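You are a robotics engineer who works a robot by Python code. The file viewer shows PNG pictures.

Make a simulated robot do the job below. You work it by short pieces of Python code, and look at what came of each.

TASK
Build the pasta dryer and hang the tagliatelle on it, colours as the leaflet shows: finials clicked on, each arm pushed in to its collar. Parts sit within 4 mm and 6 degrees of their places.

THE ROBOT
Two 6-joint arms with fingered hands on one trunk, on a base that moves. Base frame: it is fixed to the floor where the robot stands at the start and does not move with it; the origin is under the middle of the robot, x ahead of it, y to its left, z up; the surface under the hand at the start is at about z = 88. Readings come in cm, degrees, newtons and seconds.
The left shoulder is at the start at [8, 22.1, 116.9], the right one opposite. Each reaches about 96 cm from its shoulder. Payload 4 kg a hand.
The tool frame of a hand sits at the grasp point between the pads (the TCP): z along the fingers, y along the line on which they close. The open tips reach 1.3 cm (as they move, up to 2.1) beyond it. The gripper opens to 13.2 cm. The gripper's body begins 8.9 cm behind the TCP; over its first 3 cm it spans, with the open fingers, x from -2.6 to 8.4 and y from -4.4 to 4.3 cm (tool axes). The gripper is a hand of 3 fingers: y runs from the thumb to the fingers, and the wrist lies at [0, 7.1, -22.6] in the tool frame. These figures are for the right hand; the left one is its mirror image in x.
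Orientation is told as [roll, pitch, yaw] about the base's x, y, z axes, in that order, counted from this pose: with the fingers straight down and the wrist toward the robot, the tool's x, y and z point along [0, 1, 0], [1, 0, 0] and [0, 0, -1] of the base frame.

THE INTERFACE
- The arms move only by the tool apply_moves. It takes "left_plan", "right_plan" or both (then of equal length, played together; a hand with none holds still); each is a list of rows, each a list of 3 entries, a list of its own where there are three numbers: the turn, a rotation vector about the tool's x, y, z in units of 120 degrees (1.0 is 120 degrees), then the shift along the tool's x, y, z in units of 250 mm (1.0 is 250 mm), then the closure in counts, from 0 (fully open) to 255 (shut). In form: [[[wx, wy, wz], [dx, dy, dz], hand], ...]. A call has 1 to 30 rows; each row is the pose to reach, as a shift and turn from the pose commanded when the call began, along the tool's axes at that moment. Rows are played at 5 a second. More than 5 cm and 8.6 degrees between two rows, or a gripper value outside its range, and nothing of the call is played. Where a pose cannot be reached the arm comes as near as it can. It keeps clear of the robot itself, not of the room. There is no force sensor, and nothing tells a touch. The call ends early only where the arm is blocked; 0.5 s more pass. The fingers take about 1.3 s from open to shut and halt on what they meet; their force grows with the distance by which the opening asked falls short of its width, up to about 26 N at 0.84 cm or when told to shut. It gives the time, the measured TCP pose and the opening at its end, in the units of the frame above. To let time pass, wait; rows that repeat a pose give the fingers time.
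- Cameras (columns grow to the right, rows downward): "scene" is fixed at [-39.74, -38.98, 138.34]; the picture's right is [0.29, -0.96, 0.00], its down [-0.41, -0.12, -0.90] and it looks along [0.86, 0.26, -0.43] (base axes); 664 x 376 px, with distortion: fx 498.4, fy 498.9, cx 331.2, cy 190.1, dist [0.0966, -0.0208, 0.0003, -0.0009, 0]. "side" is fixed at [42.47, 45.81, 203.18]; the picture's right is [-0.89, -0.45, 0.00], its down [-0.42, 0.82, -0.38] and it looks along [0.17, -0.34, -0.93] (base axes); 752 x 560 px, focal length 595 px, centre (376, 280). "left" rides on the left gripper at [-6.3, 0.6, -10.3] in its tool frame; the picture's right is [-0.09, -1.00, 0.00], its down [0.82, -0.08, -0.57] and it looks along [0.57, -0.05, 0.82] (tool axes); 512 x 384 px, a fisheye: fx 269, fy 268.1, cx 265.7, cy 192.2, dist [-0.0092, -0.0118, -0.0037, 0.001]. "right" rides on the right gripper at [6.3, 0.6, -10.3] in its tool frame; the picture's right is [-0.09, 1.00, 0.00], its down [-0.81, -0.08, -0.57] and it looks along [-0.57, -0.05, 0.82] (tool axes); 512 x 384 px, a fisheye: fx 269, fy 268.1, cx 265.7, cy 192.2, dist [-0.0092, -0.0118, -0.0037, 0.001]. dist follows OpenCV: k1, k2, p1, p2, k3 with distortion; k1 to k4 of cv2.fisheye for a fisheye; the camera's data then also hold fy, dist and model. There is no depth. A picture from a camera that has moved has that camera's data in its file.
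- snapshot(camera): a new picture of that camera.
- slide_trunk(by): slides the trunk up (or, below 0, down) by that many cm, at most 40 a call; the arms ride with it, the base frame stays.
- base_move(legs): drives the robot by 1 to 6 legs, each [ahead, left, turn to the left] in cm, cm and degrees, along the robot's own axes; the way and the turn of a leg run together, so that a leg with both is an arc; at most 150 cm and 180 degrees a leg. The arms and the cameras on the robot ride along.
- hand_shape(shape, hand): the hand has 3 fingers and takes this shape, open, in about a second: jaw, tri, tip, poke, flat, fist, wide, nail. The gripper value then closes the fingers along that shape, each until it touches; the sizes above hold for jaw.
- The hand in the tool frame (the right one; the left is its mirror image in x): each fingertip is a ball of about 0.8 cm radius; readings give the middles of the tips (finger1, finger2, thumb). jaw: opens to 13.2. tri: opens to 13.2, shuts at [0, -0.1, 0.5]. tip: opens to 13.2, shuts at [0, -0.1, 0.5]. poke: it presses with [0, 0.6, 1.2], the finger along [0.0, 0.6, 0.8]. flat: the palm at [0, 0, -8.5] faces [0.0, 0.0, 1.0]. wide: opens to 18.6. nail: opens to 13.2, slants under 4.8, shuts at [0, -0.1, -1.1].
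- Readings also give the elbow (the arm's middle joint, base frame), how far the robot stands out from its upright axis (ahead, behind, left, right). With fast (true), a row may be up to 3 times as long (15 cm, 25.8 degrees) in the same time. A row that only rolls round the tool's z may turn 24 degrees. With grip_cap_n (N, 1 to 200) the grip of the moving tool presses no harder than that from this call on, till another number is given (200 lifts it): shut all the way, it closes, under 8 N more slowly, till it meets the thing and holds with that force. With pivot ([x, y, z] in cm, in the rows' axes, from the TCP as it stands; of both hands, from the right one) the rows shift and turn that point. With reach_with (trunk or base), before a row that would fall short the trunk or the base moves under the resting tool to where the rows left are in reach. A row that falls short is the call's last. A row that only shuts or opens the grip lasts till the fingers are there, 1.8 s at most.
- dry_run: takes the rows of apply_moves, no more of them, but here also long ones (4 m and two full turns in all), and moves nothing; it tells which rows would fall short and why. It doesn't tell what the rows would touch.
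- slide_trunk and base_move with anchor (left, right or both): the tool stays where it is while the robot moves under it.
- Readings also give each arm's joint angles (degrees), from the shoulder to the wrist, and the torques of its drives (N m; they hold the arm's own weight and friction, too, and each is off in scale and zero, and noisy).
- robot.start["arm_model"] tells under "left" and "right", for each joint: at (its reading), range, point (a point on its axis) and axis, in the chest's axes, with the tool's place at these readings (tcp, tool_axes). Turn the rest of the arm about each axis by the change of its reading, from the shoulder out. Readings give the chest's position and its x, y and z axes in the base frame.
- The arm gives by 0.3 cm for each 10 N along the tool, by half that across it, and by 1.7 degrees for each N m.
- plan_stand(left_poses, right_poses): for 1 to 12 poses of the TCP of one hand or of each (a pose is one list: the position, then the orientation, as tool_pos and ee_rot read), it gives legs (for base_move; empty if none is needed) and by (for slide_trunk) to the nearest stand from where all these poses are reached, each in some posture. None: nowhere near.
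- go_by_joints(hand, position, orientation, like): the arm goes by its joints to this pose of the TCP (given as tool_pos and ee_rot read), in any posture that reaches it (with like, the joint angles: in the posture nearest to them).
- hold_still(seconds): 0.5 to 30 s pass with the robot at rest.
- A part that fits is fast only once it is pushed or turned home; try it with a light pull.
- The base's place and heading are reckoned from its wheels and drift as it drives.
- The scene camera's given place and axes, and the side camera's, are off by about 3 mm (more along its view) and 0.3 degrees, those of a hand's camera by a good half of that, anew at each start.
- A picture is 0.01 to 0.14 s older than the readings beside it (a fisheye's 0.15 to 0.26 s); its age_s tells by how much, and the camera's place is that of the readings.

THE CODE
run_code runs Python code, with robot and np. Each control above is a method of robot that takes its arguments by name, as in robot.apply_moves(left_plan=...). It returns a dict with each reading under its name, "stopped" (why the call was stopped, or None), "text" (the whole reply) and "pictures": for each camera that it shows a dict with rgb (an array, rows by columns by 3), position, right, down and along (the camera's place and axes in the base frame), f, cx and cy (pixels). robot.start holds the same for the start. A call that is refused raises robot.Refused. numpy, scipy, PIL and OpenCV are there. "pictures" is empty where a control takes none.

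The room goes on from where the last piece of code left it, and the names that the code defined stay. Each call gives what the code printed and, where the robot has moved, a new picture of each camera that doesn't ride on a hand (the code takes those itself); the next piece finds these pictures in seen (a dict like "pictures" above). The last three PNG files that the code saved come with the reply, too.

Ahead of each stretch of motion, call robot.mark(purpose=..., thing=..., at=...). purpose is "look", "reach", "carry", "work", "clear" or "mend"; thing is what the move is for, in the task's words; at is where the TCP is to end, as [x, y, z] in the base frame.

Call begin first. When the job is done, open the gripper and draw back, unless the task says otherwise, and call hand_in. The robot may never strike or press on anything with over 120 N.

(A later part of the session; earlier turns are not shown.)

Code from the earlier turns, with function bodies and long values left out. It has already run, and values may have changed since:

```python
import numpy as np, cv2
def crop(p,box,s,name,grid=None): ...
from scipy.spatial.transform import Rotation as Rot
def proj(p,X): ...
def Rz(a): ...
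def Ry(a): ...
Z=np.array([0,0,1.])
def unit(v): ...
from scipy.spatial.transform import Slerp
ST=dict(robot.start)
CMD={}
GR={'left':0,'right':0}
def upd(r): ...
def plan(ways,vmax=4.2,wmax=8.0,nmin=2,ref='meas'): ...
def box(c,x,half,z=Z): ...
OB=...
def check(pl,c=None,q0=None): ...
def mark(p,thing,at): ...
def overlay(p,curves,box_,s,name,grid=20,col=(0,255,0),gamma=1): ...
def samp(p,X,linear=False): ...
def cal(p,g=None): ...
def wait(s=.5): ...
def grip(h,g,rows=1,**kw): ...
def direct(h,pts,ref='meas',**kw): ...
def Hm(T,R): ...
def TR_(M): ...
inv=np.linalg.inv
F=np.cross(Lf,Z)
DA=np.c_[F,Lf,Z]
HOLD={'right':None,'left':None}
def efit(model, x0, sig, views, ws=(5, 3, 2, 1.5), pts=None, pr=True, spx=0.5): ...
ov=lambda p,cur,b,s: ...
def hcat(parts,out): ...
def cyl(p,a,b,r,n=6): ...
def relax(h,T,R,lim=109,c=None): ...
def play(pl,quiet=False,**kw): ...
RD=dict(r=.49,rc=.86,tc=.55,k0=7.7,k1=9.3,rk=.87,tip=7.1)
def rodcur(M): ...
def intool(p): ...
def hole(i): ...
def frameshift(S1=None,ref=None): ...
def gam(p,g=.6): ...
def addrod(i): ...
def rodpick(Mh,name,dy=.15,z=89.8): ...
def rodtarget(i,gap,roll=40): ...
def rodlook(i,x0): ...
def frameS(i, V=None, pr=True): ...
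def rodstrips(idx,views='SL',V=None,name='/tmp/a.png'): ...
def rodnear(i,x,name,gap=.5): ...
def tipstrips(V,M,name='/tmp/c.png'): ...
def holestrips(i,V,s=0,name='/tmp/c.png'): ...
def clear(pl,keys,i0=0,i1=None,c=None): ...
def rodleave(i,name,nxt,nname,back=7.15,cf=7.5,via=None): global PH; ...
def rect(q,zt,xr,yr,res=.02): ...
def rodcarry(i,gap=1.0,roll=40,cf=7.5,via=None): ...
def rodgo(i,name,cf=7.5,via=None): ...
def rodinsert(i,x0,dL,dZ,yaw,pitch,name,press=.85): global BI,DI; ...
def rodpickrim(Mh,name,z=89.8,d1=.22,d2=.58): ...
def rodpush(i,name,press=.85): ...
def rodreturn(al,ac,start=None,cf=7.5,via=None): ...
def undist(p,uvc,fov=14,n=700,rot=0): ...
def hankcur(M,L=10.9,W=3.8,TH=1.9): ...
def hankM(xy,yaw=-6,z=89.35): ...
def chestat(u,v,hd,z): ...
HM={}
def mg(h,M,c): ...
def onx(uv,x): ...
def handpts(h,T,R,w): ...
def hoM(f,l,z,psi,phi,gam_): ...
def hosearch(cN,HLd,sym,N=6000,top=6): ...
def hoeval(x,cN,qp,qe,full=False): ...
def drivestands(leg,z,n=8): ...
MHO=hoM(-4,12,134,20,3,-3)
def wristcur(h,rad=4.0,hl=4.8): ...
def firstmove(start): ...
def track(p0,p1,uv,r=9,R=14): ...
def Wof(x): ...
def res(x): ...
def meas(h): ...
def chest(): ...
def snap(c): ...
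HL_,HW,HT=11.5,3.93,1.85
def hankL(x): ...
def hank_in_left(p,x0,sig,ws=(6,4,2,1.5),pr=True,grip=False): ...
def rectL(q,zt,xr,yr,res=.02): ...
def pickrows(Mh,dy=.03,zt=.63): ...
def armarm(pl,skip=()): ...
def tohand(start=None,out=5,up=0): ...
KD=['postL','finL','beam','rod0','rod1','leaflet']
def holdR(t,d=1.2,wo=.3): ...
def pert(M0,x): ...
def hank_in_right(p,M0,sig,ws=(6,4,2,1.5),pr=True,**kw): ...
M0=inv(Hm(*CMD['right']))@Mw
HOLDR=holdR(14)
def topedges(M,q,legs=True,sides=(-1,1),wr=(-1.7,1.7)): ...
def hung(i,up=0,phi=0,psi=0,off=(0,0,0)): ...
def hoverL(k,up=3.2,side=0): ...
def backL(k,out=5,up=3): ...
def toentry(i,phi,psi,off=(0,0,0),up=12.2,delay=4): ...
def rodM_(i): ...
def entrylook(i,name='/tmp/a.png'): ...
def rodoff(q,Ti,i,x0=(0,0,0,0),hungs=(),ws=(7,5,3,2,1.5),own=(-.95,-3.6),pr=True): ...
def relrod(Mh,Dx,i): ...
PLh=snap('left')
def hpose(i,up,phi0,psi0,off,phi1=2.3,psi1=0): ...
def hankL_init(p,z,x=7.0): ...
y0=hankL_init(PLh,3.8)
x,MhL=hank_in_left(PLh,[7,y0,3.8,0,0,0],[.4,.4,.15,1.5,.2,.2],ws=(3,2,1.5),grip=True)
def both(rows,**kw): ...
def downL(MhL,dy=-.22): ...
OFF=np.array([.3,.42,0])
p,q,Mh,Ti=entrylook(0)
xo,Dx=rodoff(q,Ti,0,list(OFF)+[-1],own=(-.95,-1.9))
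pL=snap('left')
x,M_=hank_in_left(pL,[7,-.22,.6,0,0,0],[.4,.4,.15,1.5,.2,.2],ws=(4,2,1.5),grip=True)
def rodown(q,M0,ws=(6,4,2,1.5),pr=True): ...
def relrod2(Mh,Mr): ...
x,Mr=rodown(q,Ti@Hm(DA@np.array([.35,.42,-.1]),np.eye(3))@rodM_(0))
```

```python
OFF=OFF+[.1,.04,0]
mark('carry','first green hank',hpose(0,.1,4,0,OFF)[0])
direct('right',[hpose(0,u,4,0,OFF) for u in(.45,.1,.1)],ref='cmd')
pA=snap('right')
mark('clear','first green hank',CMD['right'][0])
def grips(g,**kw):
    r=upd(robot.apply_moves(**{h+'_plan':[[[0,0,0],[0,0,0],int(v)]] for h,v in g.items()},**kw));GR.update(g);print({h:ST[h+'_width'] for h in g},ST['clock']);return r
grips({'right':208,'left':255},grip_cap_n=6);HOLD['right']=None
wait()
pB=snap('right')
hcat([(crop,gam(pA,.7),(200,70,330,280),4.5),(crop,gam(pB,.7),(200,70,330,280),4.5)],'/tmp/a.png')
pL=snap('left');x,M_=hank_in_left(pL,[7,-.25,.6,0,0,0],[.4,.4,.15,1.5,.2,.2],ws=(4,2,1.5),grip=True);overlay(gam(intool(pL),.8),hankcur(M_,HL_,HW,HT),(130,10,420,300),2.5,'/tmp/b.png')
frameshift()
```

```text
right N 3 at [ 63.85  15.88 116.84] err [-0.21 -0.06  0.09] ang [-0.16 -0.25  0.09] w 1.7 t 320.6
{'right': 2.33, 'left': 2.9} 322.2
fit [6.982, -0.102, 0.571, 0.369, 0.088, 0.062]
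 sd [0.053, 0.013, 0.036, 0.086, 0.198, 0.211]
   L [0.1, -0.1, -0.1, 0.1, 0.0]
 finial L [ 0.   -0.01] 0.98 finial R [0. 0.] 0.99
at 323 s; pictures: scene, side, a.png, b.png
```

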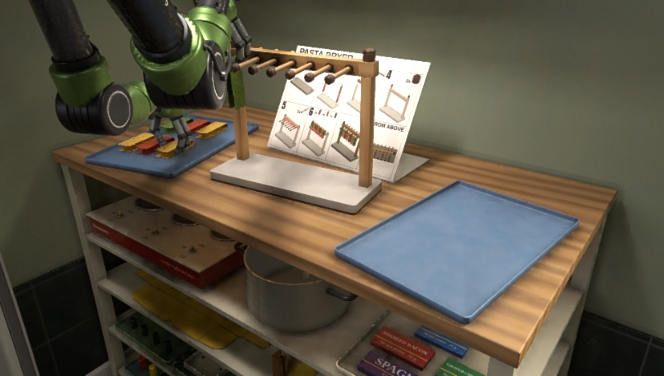

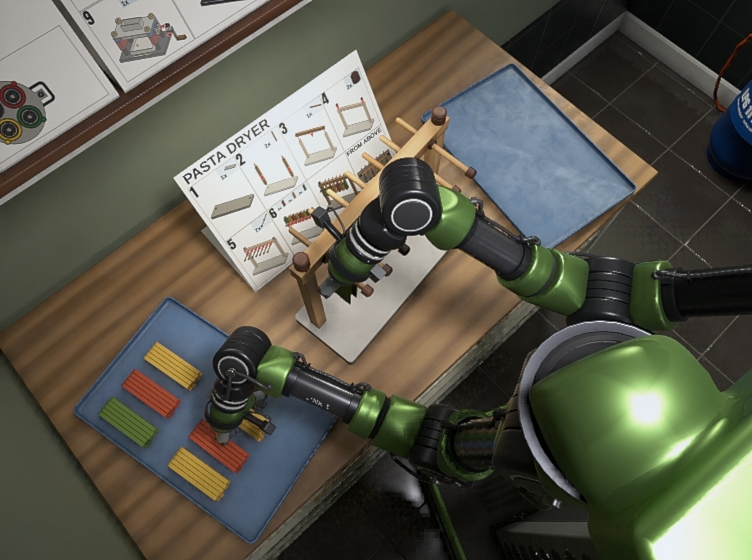

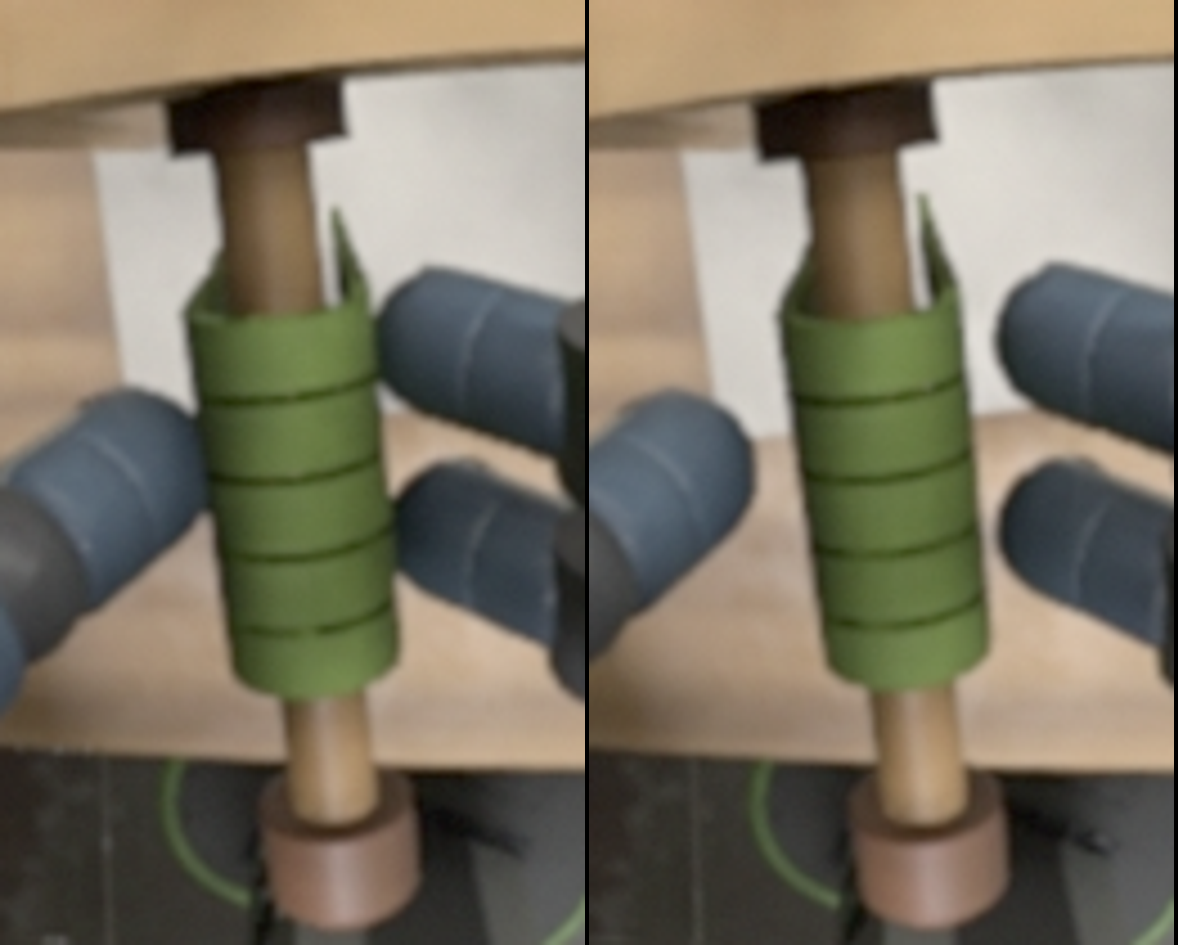

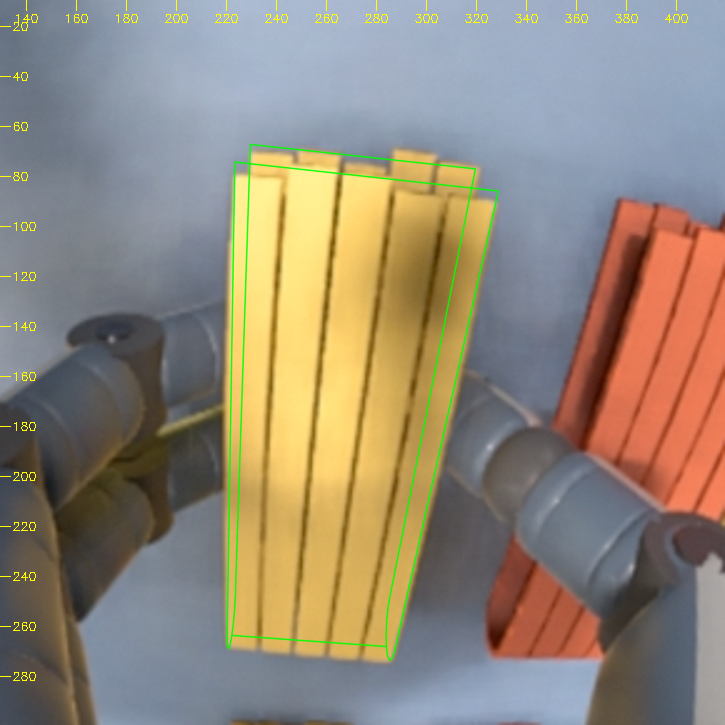

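```python
def hungcheck(p,i,Mh0,off):
    q=intool(p);Ti=inv(Hm(*CMD['right']))
    x,Mh=hank_in_right(p,pert(Mh0,[0,0,-.2,0,0,0]),[.25,.2,.3,2,2,2],ws=(4,3,2,1.5),pr=False)
    xr,Mr=rodown(q,Ti@Hm(DA@(np.array(off)+[.05,.05,-.3]),np.eye(3))@rodM_(i),pr=False);r=relrod2(Mh,Mr)
    a=DA.T@CMD['right'][1]@Mh[:3,2];print('  shift on release',x.round(2),'hang: pitch %.1f roll %.1f'%(np.degrees(-a[0]),np.degrees(-a[1])))
    overlay(gam(q,.7),hankcur(Mh,11.3,HW,HT)+rodcur(Mr),(200,70,330,280),4,'/tmp/c.png');return r
hungcheck(pB,0,Mh,OFF)
def addhank(i): OB['hank%d'%i]=box(hole(i)-4.22*F-5.1*Z,F,[1.97,.93,5.65])
addhank(0)
HOLD['left']=hankL([7.0,-.08,.6,0,0,0])
RHO=TR_(MHO@Hm(np.array([-.05,.15,0]),Rz(1.5))@inv(HOLDR));RPRE=(RHO[0]-3.8*RHO[1][:,2],RHO[1])
def awayR(dest=None,g=190,idle=5):
    T,R=CMD['right'];B=dest or RPRE;up=unit(-R[:,2]+Z)
    A=(T+1.6*up,R);A2=(T+4.5*up,R)
    mid=((A2[0]+B[0])/2+1.5*Z,Slerp([0,1],Rot.from_matrix([R,B[1]]))(.55).as_matrix());mid=(mid[0],relax('right',*mid,108))
    return [A+(None,2.2),A2+(None,1.3),mid+(g,),B+(g,),B+(g,idle*1000)]
pl=plan({'left':tohand(out=5,up=3),'right':awayR()},ref='cmd',vmax=4.2,wmax=7.5);check(pl);print(armarm(pl))
```

```text
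hank centre is 4.31 from the collar face; rod n -0.00 a -0.62; yaw 0.3 pitch -2.2
  shift on release [-0.14 -0.03 -0.14  0.26 -2.44  0.07] hang: pitch 4.9 roll 0.5
left N 24 margin 14 maxdq 7 min|q6| 90 qend [  55.    8.    0.  130.   71.  -91. -146.] {'table': (0.3, 0, 53), 'postL': (3.3, 24, 60), 'beam': (4.9, 24, 60), 'finL': (2.8, 24, 60), 'rod0': (5.3, 24, 56), 'pasta': (-2.0, 0, 53), 'hank0': (5.7, 24, 56)}
right N 24 margin 15 maxdq 3 min|q6| 92 qend [-45.  51.   0.  97.  50. -99. 134.] {'postL': (2.7, 0, 2), 'beam': (1.5, 1, 0), 'finL': (2.9, 3, 2), 'rod0': (-0.1, 3, 1), 'rod1': (-0.1, 0, 4), 'rod2': (3.8, 0, 7), 'hank0': (-0.1, 3, 1)}
 arm-arm 1.3 22
[9.4, 9.3, 8.9, 9.0, 10.1, 11.2, 12.8, 14.6, 15.7, 16.6, 17.6, 18.7, 19.6, 20.1, 20.1, 18.7, 15.6, 12.5, 9.5, 6.3, 3.6, 2.0, 1.3, 1.9, 2.1]
at 323 s; pictures: c.png
```

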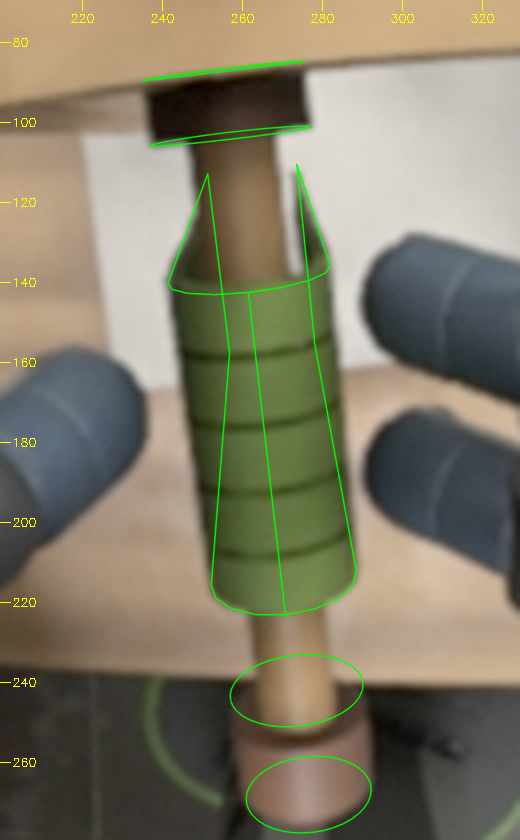

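```python
def bring(name,out=5,up=3):
    pl=plan({'left':tohand(out=out,up=up),'right':awayR()},ref='cmd',vmax=4.2,wmax=7.5)
    cl=clear({'left':pl['left']},KD,0);aa=min(armarm(pl));print('clear',cl,aa);assert cl[0]>2 and aa>.8
    mark('carry',name,pl['left'][-1][0]);play(pl);wait()
    global M0
    p=snap('right');M0=inv(Hm(*CMD['right']))@Hm(*CMD['left'])@HOLD['left']@Hm(np.array([-.05,.15,0]),Rz(1.5))
    x,M=hank_in_right(p,M0,[.3,.3,.15,1,1,2],ws=(5,3,2,1.5),legs=False)
    pL=snap('left');xl,ML=hank_in_left(pL,[7,-.2,.6,0,0,0],[.3,.3,.2,2,1,3],ws=(4,2,1.5),grip=True,pr=False);print('in left',xl.round(2))
    hcat([ov(gam(intool(p),.7),hankcur(M,11.3,HW,HT),(200,70,330,220),5),ov(gam(intool(pL),.8),hankcur(ML,HL_,HW,HT),(160,30,390,300),2.8)],'/tmp/a.png')
    return x,M
x,MhR=bring('first yellow hank')
```

```text
clear (2.8, 'finL', 24, 60) 1.3
left N 24 at [ 65.28  16.41 127.56] err [-0.17 -0.01 -0.07] ang [ 0.17 -0.03 -0.1 ] w 2.85 t 328.0
right N 24 at [ 63.13  12.99 136.65] err [-0.17 -0.05 -0.1 ] ang [ 0.07 -0.07  0.06] w 3.13 t 328.0
fit [0.044, 0.045, 0.364, -0.002, -0.008, 0.239]
 sd [0.047, 0.019, 0.123, 0.998, 0.973, 0.426]
   R [-0.3, 0.0, 0.3, -0.0, -0.0]
in left [ 6.88 -0.11  0.49  0.45  0.46  0.18]
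at 328 s; pictures: scene, side, a.png
```

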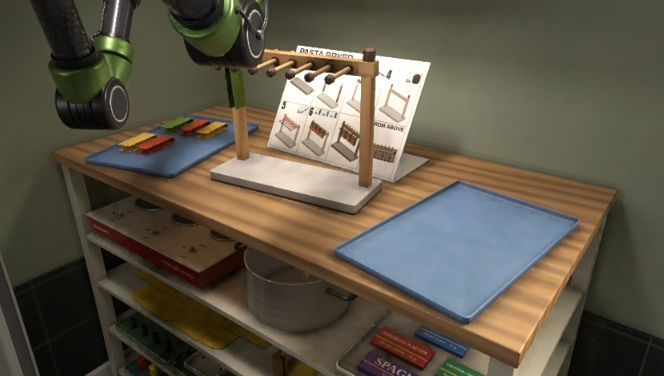

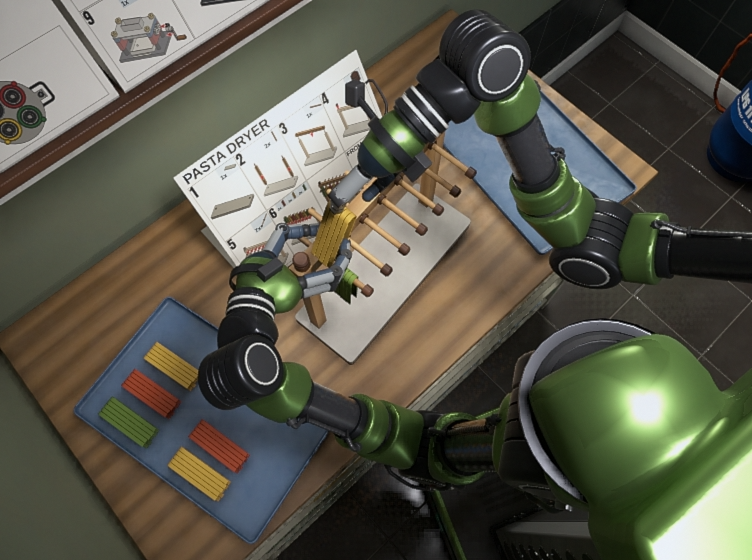

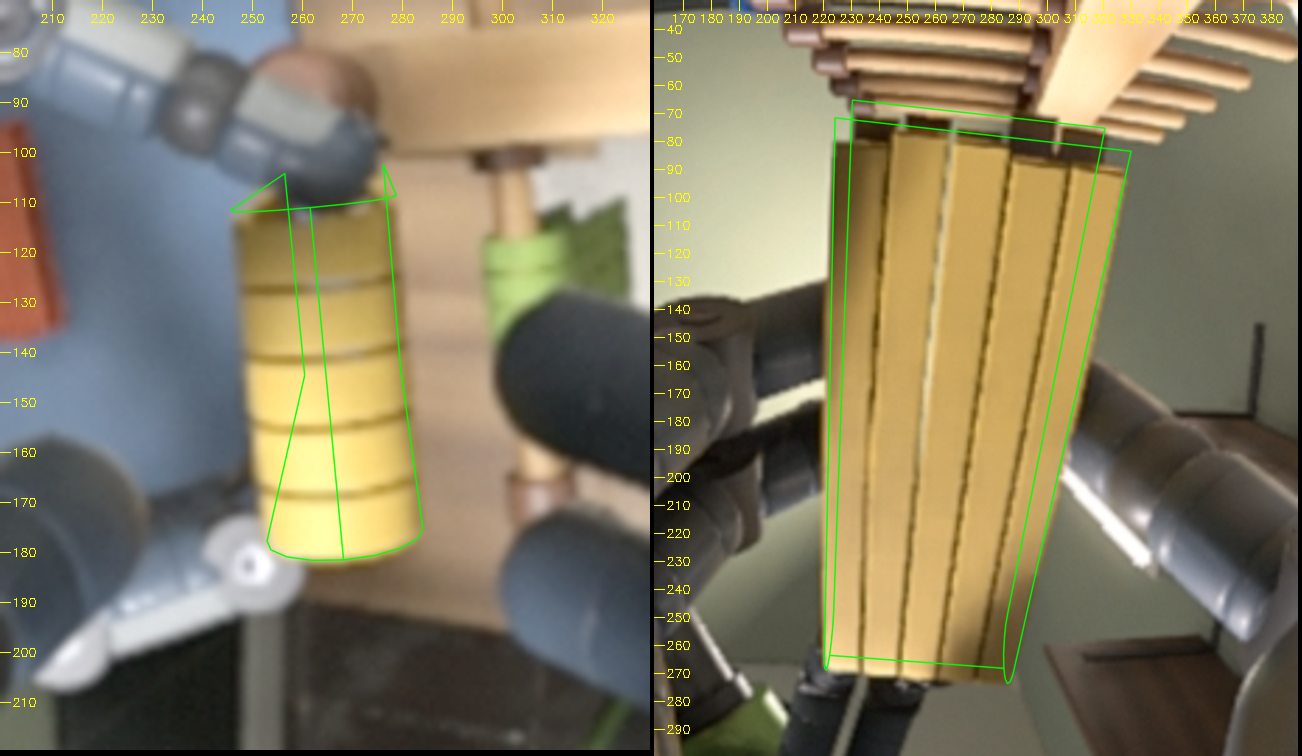

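```python
def take(name,x):
    M=pert(M0,[x[0]*.7,x[1]*.8,0,0,0,0]);B=TR_(Hm(*CMD['right'])@M@inv(HOLDR));A=CMD['right']
    mark('reach',name,B[0])
    direct('right',[(B[0]-d*B[1][:,2],B[1]) for d in(3.0,1.8,.7,.1,0)],ref='cmd')
    grip('right',255,grip_cap_n=6)
    assert 1.4<ST['right_width']<2.1
    mark('clear',name,CMD['left'][0]);grip('left',160);HOLD['left']=None
    p=snap('right');x,M=hank_in_right(p,pert(HOLDR,[-.05,.03,0,.8,-.4,1]),[.25,.2,.2,2,2,2],ws=(4,3,2,1.5));HOLD['right']=M
    overlay(gam(intool(p),.7),hankcur(M,11.3,HW,HT),(215,95,315,235),4,'/tmp/c.png');return x
ENT={1:(8,0),2:(9,6),3:(13,9),4:(15,12),5:(18,12),6:(20,13)}
def deliver(i,k,name):
    ways={'right':toentry(i,*ENT[i],off=OFF)}
    if k: ways['left']=backL(k)
    else: ways['left']=PARK()
    pl=plan(ways,ref='cmd',vmax=4.2,wmax=7.5);check(pl)
    kk=['finL','finR','beam']+[k_ for k_ in OB if k_.startswith('hank')];cl=clear(pl,kk);print('clear',cl);assert cl[0]>.8
    mark('carry',name,pl['right'][-1][0]);play(pl);wait()
    return looks(i,k)
def looks(i,k):
    global Mh,Dx,MhL,xo
    p,q,Mh,Ti=entrylook(i);xo,Dx=rodoff(q,Ti,i,list(OFF)+[-.5],ws=(5,3,2,1.5),own=(-.95,-3.0));o=relrod(Mh,Dx,i)
    hcat([ov(gam(q,.7),hankcur(Mh,11.3,HW,HT)+sum([rodcur(Dx@rodM_(j)) for j in range(max(0,i-1),min(7,i+2))],[]),(195,45,335,165),5),(crop,gam(q,.7),(230,70,300,150),8)],'/tmp/a.png')
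    if k:
        pL=snap('left');y0=hankL_init(pL,3.8);x,MhL=hank_in_left(pL,[7.1,y0,3.8,0,0,0],[.4,.4,.15,1.5,.2,.2],ws=(3,2,1.5),grip=True)
        overlay(gam(intool(pL),.8),hankcur(MhL,HL_,HW,HT),(130,10,420,300),2.2,'/tmp/b.png')
    return o
OFF=np.array([.38,.42,-.15]);HOLDN=hankL([6.75,.45,.6,0,0,0])
x=take('first yellow hank',x)
if np.abs(x[:3]).max()<.4 and np.abs(x[3:]).max()<4: o=deliver(1,'R1','first yellow hank')
```

```text
right N 5 at [ 64.63  14.04 133.48] err [-0.11  0.04  0.12] ang [0.09 0.02 0.09] w 3.13 t 329.8
right w 1.67 [[1.19, 1.85, 0.43], [-1.26, 1.78, 0.49], [0.06, -1.64, 0.45]] [ 64.63  14.05 133.46]
left w 4.93 [[-1.17, 3.27, 0.51], [1.18, 3.17, 0.58], [0.05, -3.41, 0.39]] [ 65.3   16.42 127.55]
fit [-0.273, -0.051, -0.176, 1.878, 0.632, -0.457]
 sd [0.017, 0.011, 0.043, 0.164, 0.27, 0.382]
   R [0.7, -0.9, 0.2, -0.0, 0.2, -0.1, 1.1, -0.1, 0.4, -0.6]
right N 23 margin 6 maxdq 3 min|q6| 95 qend [ -52.   45.    0.   99.   28. -107.  122.] {'postL': (3.3, 13, 60), 'beam': (2.1, 23, 60), 'finL': (2.7, 13, 60), 'rod0': (2.4, 23, 56), 'rod1': (-0.1, 23, 56), 'rod2': (3.2, 23, 56), 'hank0': (2.5, 23, 56)}
left N 23 margin 16 maxdq 7 min|q6| 88 qend [  54.    9.    0.   94.  -38.  -88. -112.] {'table': (3.8, 23, 0), 'finL': (5.9, 6, 0), 'pasta': (1.6, 23, 0)}
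 arm-arm 0.4 0
clear (2.1, 'beam', 23, 60)
right N 23 at [ 61.54  11.7  128.75] err [-0.15 -0.07 -0.05] ang [-0.11  0.1   0.19] w 1.73 t 337.3
left N 23 at [73.31 47.52 93.15] err [-0.09 -0.01  0.03] ang [ 0.3  -0.03 -0.03] w 4.37 t 337.3
fit [-0.028, -0.01, -0.173, 0.744, 0.902, 0.46]
 sd [0.018, 0.01, 0.043, 0.166, 0.249, 0.379]
   R [-0.4, -0.8, 0.4, -0.0, 0.2, -0.2, 0.4, 0.1, 0.5, -0.1]
fit [0.227, 0.47, 0.099, -0.481]
 sd [0.018, 0.012, 0.08, 0.196]
   R [-0.2, 0.1, -0.0, 0.3, -0.6, 0.0, 0.0, 0.1, -0.1, -0.4, 0.3]
rod at the far / near edge: along, (n,a) [(np.float64(-2.36), [-0.13, -12.65]), (np.float64(-6.3), [-0.06, -12.31])]
fit [7.115, -0.315, 3.909, 1.329, 0.038, -0.013]
 sd [0.052, 0.015, 0.05, 0.106, 0.195, 0.198]
   L [0.1, -0.0, -0.0, 0.1, 0.0]
at 338 s; pictures: scene, side, c.png, a.png, b.png
```

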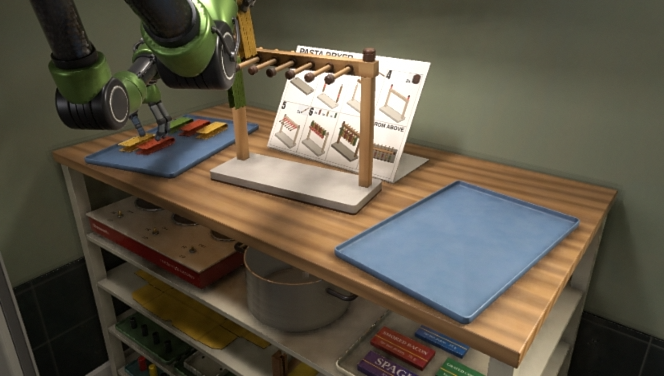

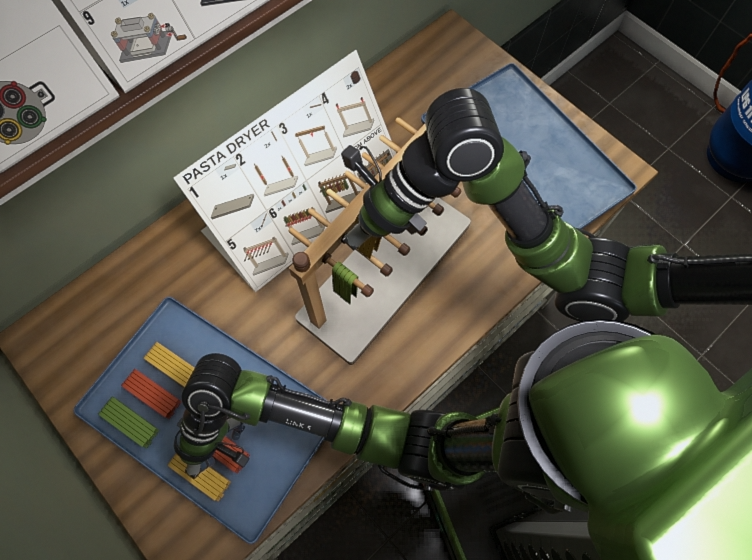

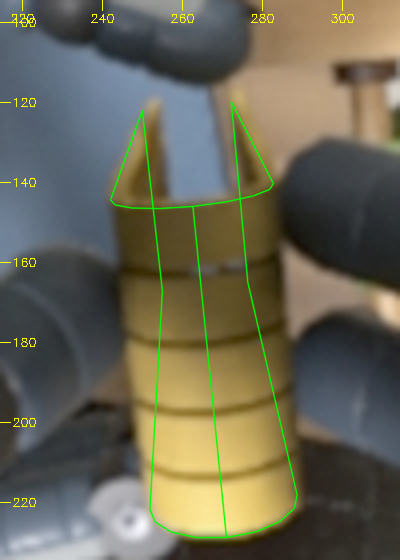

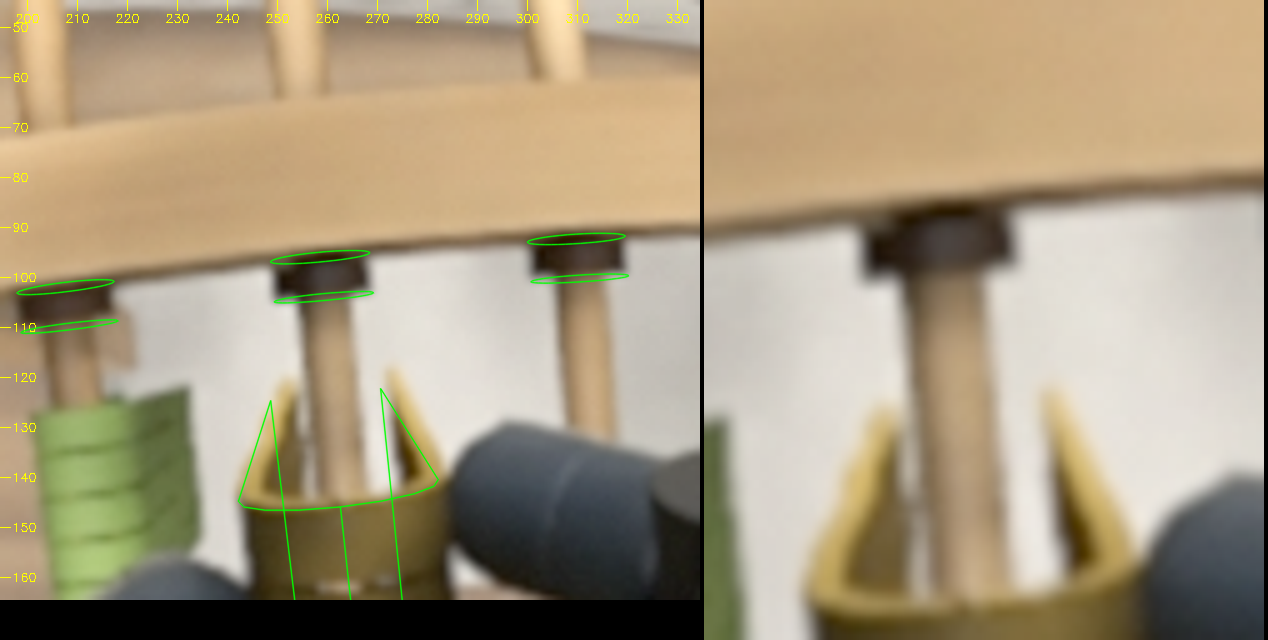

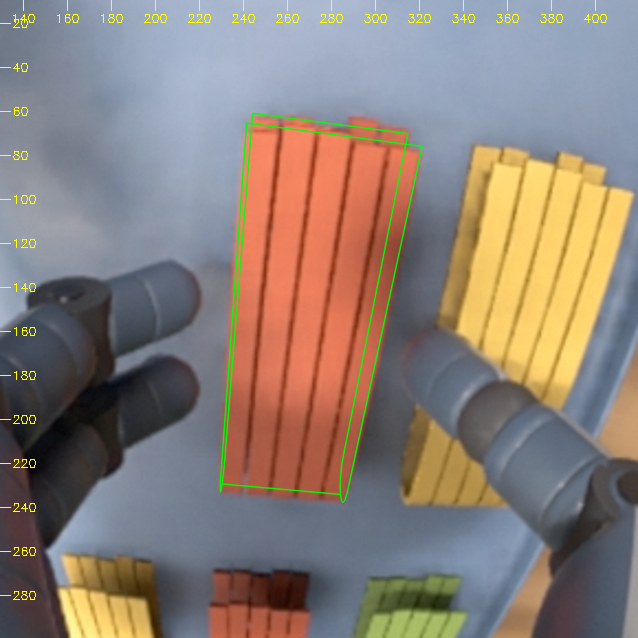

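```python
def hank_tips(p,M0,tips,pr=True):
    q=intool(p);tp=[np.array([HW/2-.05,s*.81,-11.25,1]) for s in(1,-1)]
    def pts(x):
        M=pert(M0,x);return [('R',(M@t)[:3],np.array(u,float),.4) for t,u in zip(tp,tips)]
    x=efit(lambda x,k:topedges(pert(M0,x),q,legs=False),np.zeros(6),[.3,.15,.08,3,3,1.5],{'R':q},ws=(4,3,2,1.5),pts=pts,pr=pr);return x,pert(M0,x)
def findtips(p,Mr=None,win=((244,258),(267,281)),yr=(106,134)):
    a=p['rgb'].astype(float);a=cv2.resize(a[yr[0]:yr[1]],None,fx=4,fy=4,interpolation=cv2.INTER_CUBIC)
    bg=np.median(a[:16,(win[1][0]+4)*4:win[1][1]*4].reshape(-1,3),0);a=a/bg;s=a.max(2)-a.min(2)
    q=intool(p);out=[]
    if Mr is not None:
        u=proj(q,np.array([Mr[:3,3]+t*Mr[:3,0] for t in(-.8,-4)]));ys=(np.arange(s.shape[0])+.5)/4-.5+yr[0];xc=np.interp(ys,u[:,1],u[:,0]);xs=(np.arange(s.shape[1])+.5)/4-.5
        s[np.abs(xs[None]-xc[:,None])<6.3]=0
    for x0,x1 in win:
        w=s[:,x0*4:x1*4];m=w.max(1);th=.45*np.percentile(m[-40:],70);ok=m>th
        j=len(m)-1
        while j>0 and ok[max(0,j-3):j].any(): j-=1
        r=w[j+3:j+11].mean(0);k=r.argmax();lo,hi=max(0,k-8),k+9;cx=(r[lo:hi]**2*np.arange(lo,min(hi,len(r)))).sum()/(r[lo:hi]**2).sum()
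        out.append(((cx+.5)/4-.5+x0,(j+.5)/4-.5+yr[0]))
    return np.array(out)
p=snap('right');q=intool(p);Ti=inv(Hm(*CMD['right']))
print(findtips(p,Dx@rodM_(1)))
x,Mh=hank_tips(p,pert(HOLDR,[-.25,0,0,1,0,.7]),[(252.0,120.7),(273.0,118.0)]);relrod(Mh,Dx,1)
overlay(gam(q,.7),hankcur(Mh,11.3,HW,HT)+rodcur(Dx@rodM_(1)),(220,85,310,240),6,'/tmp/a.png')
```

```text
[[251.93 120.62]
 [273.65 118.88]]
fit [0.071, -0.037, -0.02, 1.181, -0.067, -0.071]
 sd [0.039, 0.01, 0.059, 0.372, 0.294, 0.333]
   R [-0.1, 0.3, -0.0, -0.2, -0.0]
rod at the far / near edge: along, (n,a) [(np.float64(-1.92), [0.15, -13.07]), (np.float64(-5.87), [0.18, -12.65])]
at 338 s; pictures: a.png
```

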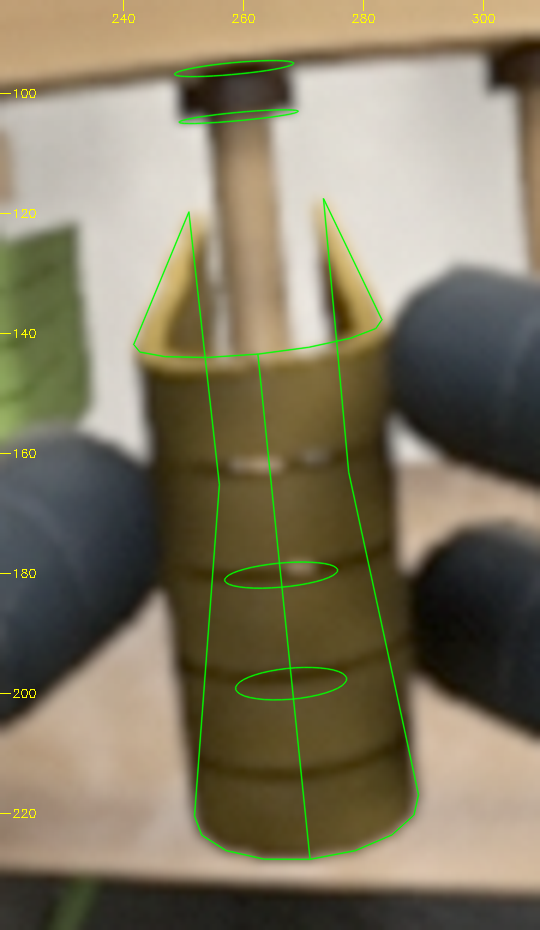

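```python
def gaps(q,M):
    out=[];r=HT/2
    for n_ in(-.55,.55):
        a_=-r+np.sqrt(r*r-n_*n_)
        for w0 in(-1.2,-.4,.4,1.2):
            ws=w0+np.arange(-.3,.3,.01);X=np.array([[w,n_+d,a_,1] for d in(-.08,0,.08) for w in ws])@M.T
            g=samp(q,X[:,:3]).astype(float).sum(1).reshape(3,-1).mean(0);g=g-np.linspace(g[:5].mean(),g[-5:].mean(),len(g));k=g.argmin()
            if 5<k<len(g)-6 and g[k]<-8:
                m=np.clip(g[k]*.4-g,0,None);m[np.abs(np.arange(len(g))-k)>12]=0;w=(m*ws).sum()/m.sum()
                out.append((np.array([w0,n_,a_,1]),proj(q,(M@[w,n_,a_,1])[:3])))
    return out
def hank_fit(p,M0,tips=None,pr=False,sig=(.3,.15,.25,3,3,1.5)):
    q=intool(p);tp=[np.array([HW/2-.05,s*.81,-11.25,1]) for s in(1,-1)];M=M0
    for it in range(2):
        G=gaps(q,M)
        def pts(x):
            M=pert(M0,x);o=[('R',(M@t)[:3],u,np.array([3,.3])) for t,u in G]
            return o+([('R',(M@t)[:3],np.array(u,float),np.array([.35,.7])) for t,u in zip(tp,tips)] if tips is not None else [])
        x=efit(lambda x,k:topedges(pert(M0,x),q,legs=False),np.zeros(6),sig,{'R':q},ws=(4,3,2,1.5),pts=pts,pr=False);M=pert(M0,x)
    print('hank',x.round(2),len(G),'gap res',[round(float((proj(q,(M@t)[:3])-u)[1]),1) for t,u in G]);return x,M
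x,Mh=hank_fit(p,pert(HOLDR,[-.25,0,0,1,0,.7]),findtips(p,Dx@rodM_(1)));o=relrod(Mh,Dx,1)
overlay(gam(q,.7),hankcur(Mh,11.3,HW,HT)+rodcur(Dx@rodM_(1)),(220,85,310,240),5,'/tmp/a.png')
x,Mg=hank_fit(pB,pert(HOLDR,[-.1,0,-.3,1,0,1]),None,sig=(.3,.15,.3,.5,.5,1.5))
```

```text
hank [-0.03 -0.02 -0.15  0.55 -0.32 -0.28] 8 gap res [-0.2, -0.1, 0.1, -0.1, -0.1, 0.0, -0.1, 0.0]
rod at the far / near edge: along, (n,a) [(np.float64(-1.96), [0.29, -12.94]), (np.float64(-5.91), [0.3, -12.5])]
hank [-0.   -0.    0.04  0.12 -2.91  0.25] 8 gap res [0.1, 0.1, 0.1, -0.1, -0.1, -0.0, -0.1, -0.0]
at 338 s; pictures: a.png
```

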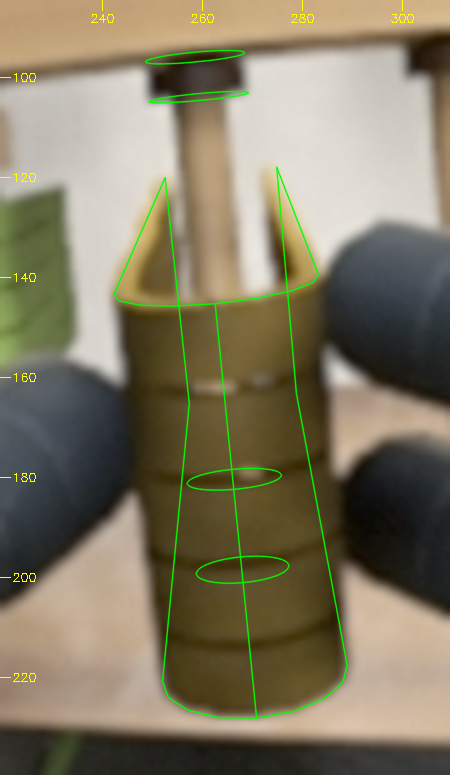

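```python
def hank_fit(p,M0,tips=None,pr=False,sig=(.3,.15,.25,3,3,1.5)):
    q=intool(p);tp=np.array([HW/2-.05,0,-11.25,1]);M=M0
    for it in range(2):
        G=gaps(q,M)
        def pts(x):
            M=pert(M0,x);o=[('R',(M@t)[:3],u,np.array([3,.3])) for t,u in G]
            return o+([('R',(M@tp)[:3],np.mean(tips,0),np.array([.25,.5]))]*2 if tips is not None else [])
        x=efit(lambda x,k:topedges(pert(M0,x),q,legs=False),np.zeros(6),sig,{'R':q},ws=(4,3,2,1.5),pts=pts,pr=False);M=pert(M0,x)
    print('hank',x.round(2),len(G),'gap res',np.abs([(proj(q,(M@t)[:3])-u)[1] for t,u in G]).max().round(1),'tip res',None if tips is None else (proj(q,(M@tp)[:3])-np.mean(tips,0)).round(1));return x,M
x,Mh=hank_fit(p,pert(HOLDR,[-.25,0,0,1,0,.7]),findtips(p,Dx@rodM_(1)));o=relrod(Mh,Dx,1)
def lowerhank(i,name,left=True,psi1=0):
    global OFF,Mh,Mr,pD
    HOLD['right']=Mh;OFF=np.array([xo[0]+.08,xo[1],xo[2]]);e=ENT[i]
    mark('carry',name,hpose(i,0,*e,OFF,psi1=psi1)[0])
    direct('right',[hpose(i,u,*e,OFF,psi1=psi1) for u in(12.05,11.8,11.3,10.6,9.8)],ref='cmd')
    p=snap('right');q=intool(p)
    tp=proj(q,(Mh@[HW/2-.05,0,-11.25,1])[:3]);Ti=inv(Hm(*CMD['right']));x2,D2=rodoff(q,Ti,i,list(OFF)+[xo[3]],ws=(4,3,2,1.5),own=(-.95,-3.0),pr=False)
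    t2=findtips(p,D2@rodM_(i));print('tips moved',(t2.mean(0)-tp).round(1),'rod',x2.round(2));o=relrod(Mh,D2,i)
    crop(gam(q,.7),(230,70,300,150),7,'/tmp/c.png')
    if np.abs(t2.mean(0)-tp).max()>3 or max(abs(o[0][1][0]),abs(o[1][1][0]))>.4: print('CHECK');return False
    OFF=np.array([OFF[0],(OFF[1]+x2[1])/2,-.15])
    rows={'right':[hpose(i,u,*e,OFF,psi1=psi1) for u in(8.7,7.2,5.5,3.8,2.4,1.4,.9)]}
    if left: rows['left']=downL(MhL,dy=-.15)
    both(rows);return nearlook(i,left)
def nearlook(i,left=True):
    global Mh,Mr,pD,REL
    pD=p=snap('right');q=intool(p);Ti=inv(Hm(*CMD['right']))
    x,Mh2=hank_fit(p,Mh,None,sig=(.1,.1,.1,.4,.4,1))
    xr,Mr=rodown(q,Ti@Hm(DA@(OFF+[.05,.05,-.15]),np.eye(3))@rodM_(i));REL=relrod2(Mh2,Mr)
    overlay(gam(q,.7),hankcur(Mh2,11.3,HW,HT)+rodcur(Mr),(150,60,380,290),4,'/tmp/a.png')
    if left:
        pL=snap('left');x,M_=hank_in_left(pL,[7,-.15,.6,0,0,0],[.4,.4,.15,1.5,.2,.2],ws=(4,2,1.5),grip=True,pr=False);print('left',x.round(2));overlay(gam(intool(pL),.8),hankcur(M_,HL_,HW,HT),(130,10,420,300),2.2,'/tmp/b.png')
    return True
ok=lowerhank(1,'first yellow hank')
```

```text
hank [-0.03 -0.03 -0.15  0.98 -0.32 -0.27] 8 gap res 0.2 tip res [ 0.  -0.1]
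rod at the far / near edge: along, (n,a) [(np.float64(-1.96), [0.2, -12.94]), (np.float64(-5.91), [0.22, -12.5])]
right N 5 at [ 61.93  11.7  126.74] err [-0.17 -0.04  0.08] ang [ 0.06 -0.24 -0.07] w 1.73 t 339.2
tips moved [-0.1  0.4] rod [ 0.3   0.5  -0.19 -0.41]
rod at the far / near edge: along, (n,a) [(np.float64(-2.21), [0.01, -10.98]), (np.float64(-6.15), [0.04, -10.66])]
right N 7 at [ 63.15  11.49 117.41] err [-0.07 -0.03 -0.13] ang [ 0.18  0.08 -0.12] w 1.78 t 341.1
left N 7 at [73.52 47.84 89.85] err [-0.03 -0.    0.04] ang [ 0.2  -0.02 -0.03] w 4.37 t 341.1
hank [ 0.05  0.09  0.09  0.12  0.08 -0.83] 8 gap res 0.3 tip res None
fit [-0.108, -0.108, 0.176, 0.07, -0.856]
 sd [0.015, 0.007, 0.063, 0.114, 0.632]
   R [-0.1, 0.3, -0.1, -0.0, -0.4, 0.4, 0.1, 0.8, -0.2, -1.1, 0.3]
hank centre is 4.11 from the collar face; rod n -0.15 a -1.70; yaw 0.9 pitch 0.4
left [ 6.89 -0.02  0.58  1.37 -0.05 -0.01]
at 341 s; pictures: scene, side, c.png, a.png, b.png
```

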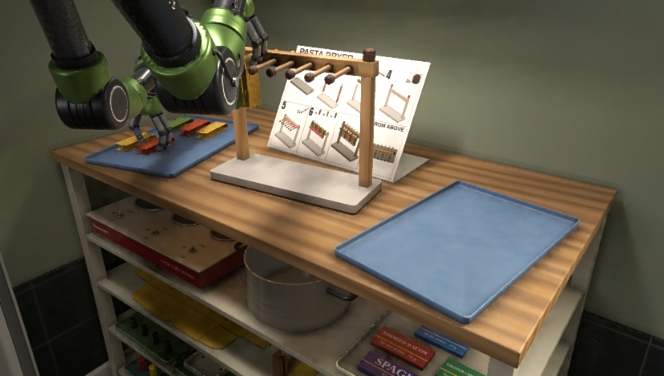

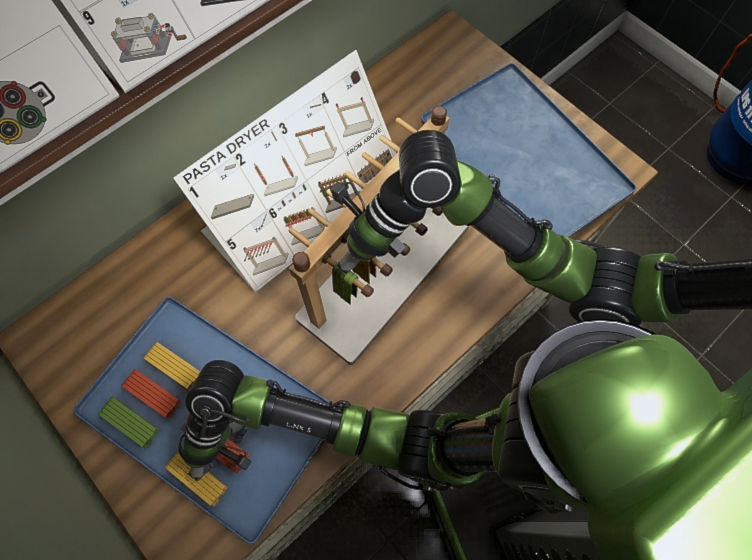

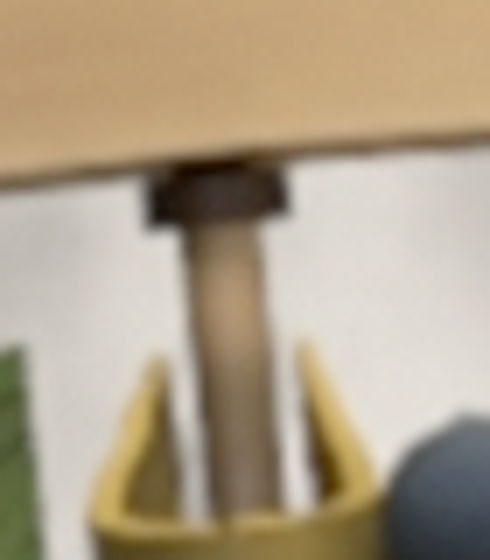

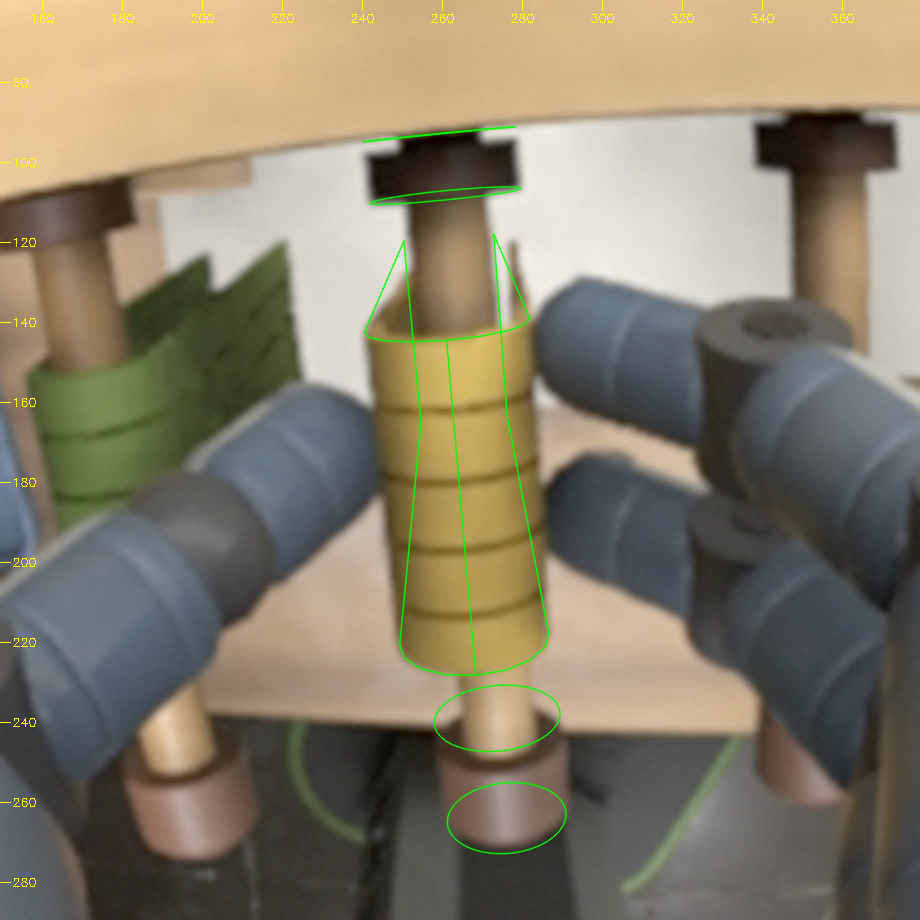

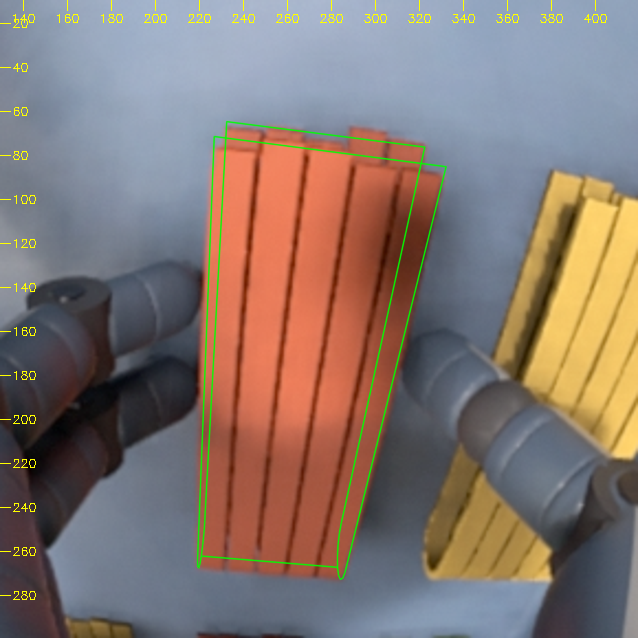

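```python
S=cal(snap('side'));C=cal(snap('scene'));pL=snap('left')
hcat([ov(S,hankcur(HM['Y2'],11.3,HW,HT)+hankcur(HM['R1'],11.3,HW,HT),(150,410,270,520),5.5),ov(C,hankcur(HM['Y2'],11.3,HW,HT),(105,110,195,170),7.5)],'/tmp/a.png')
overlay(gam(cal(pL),.8),hankcur(HM['Y2'],11.3,HW,HT)+hankcur(HM['R1'],11.3,HW,HT),(200,40,512,330),3.3,'/tmp/b.png')
```

```text
at 341 s; pictures: a.png, b.png
```

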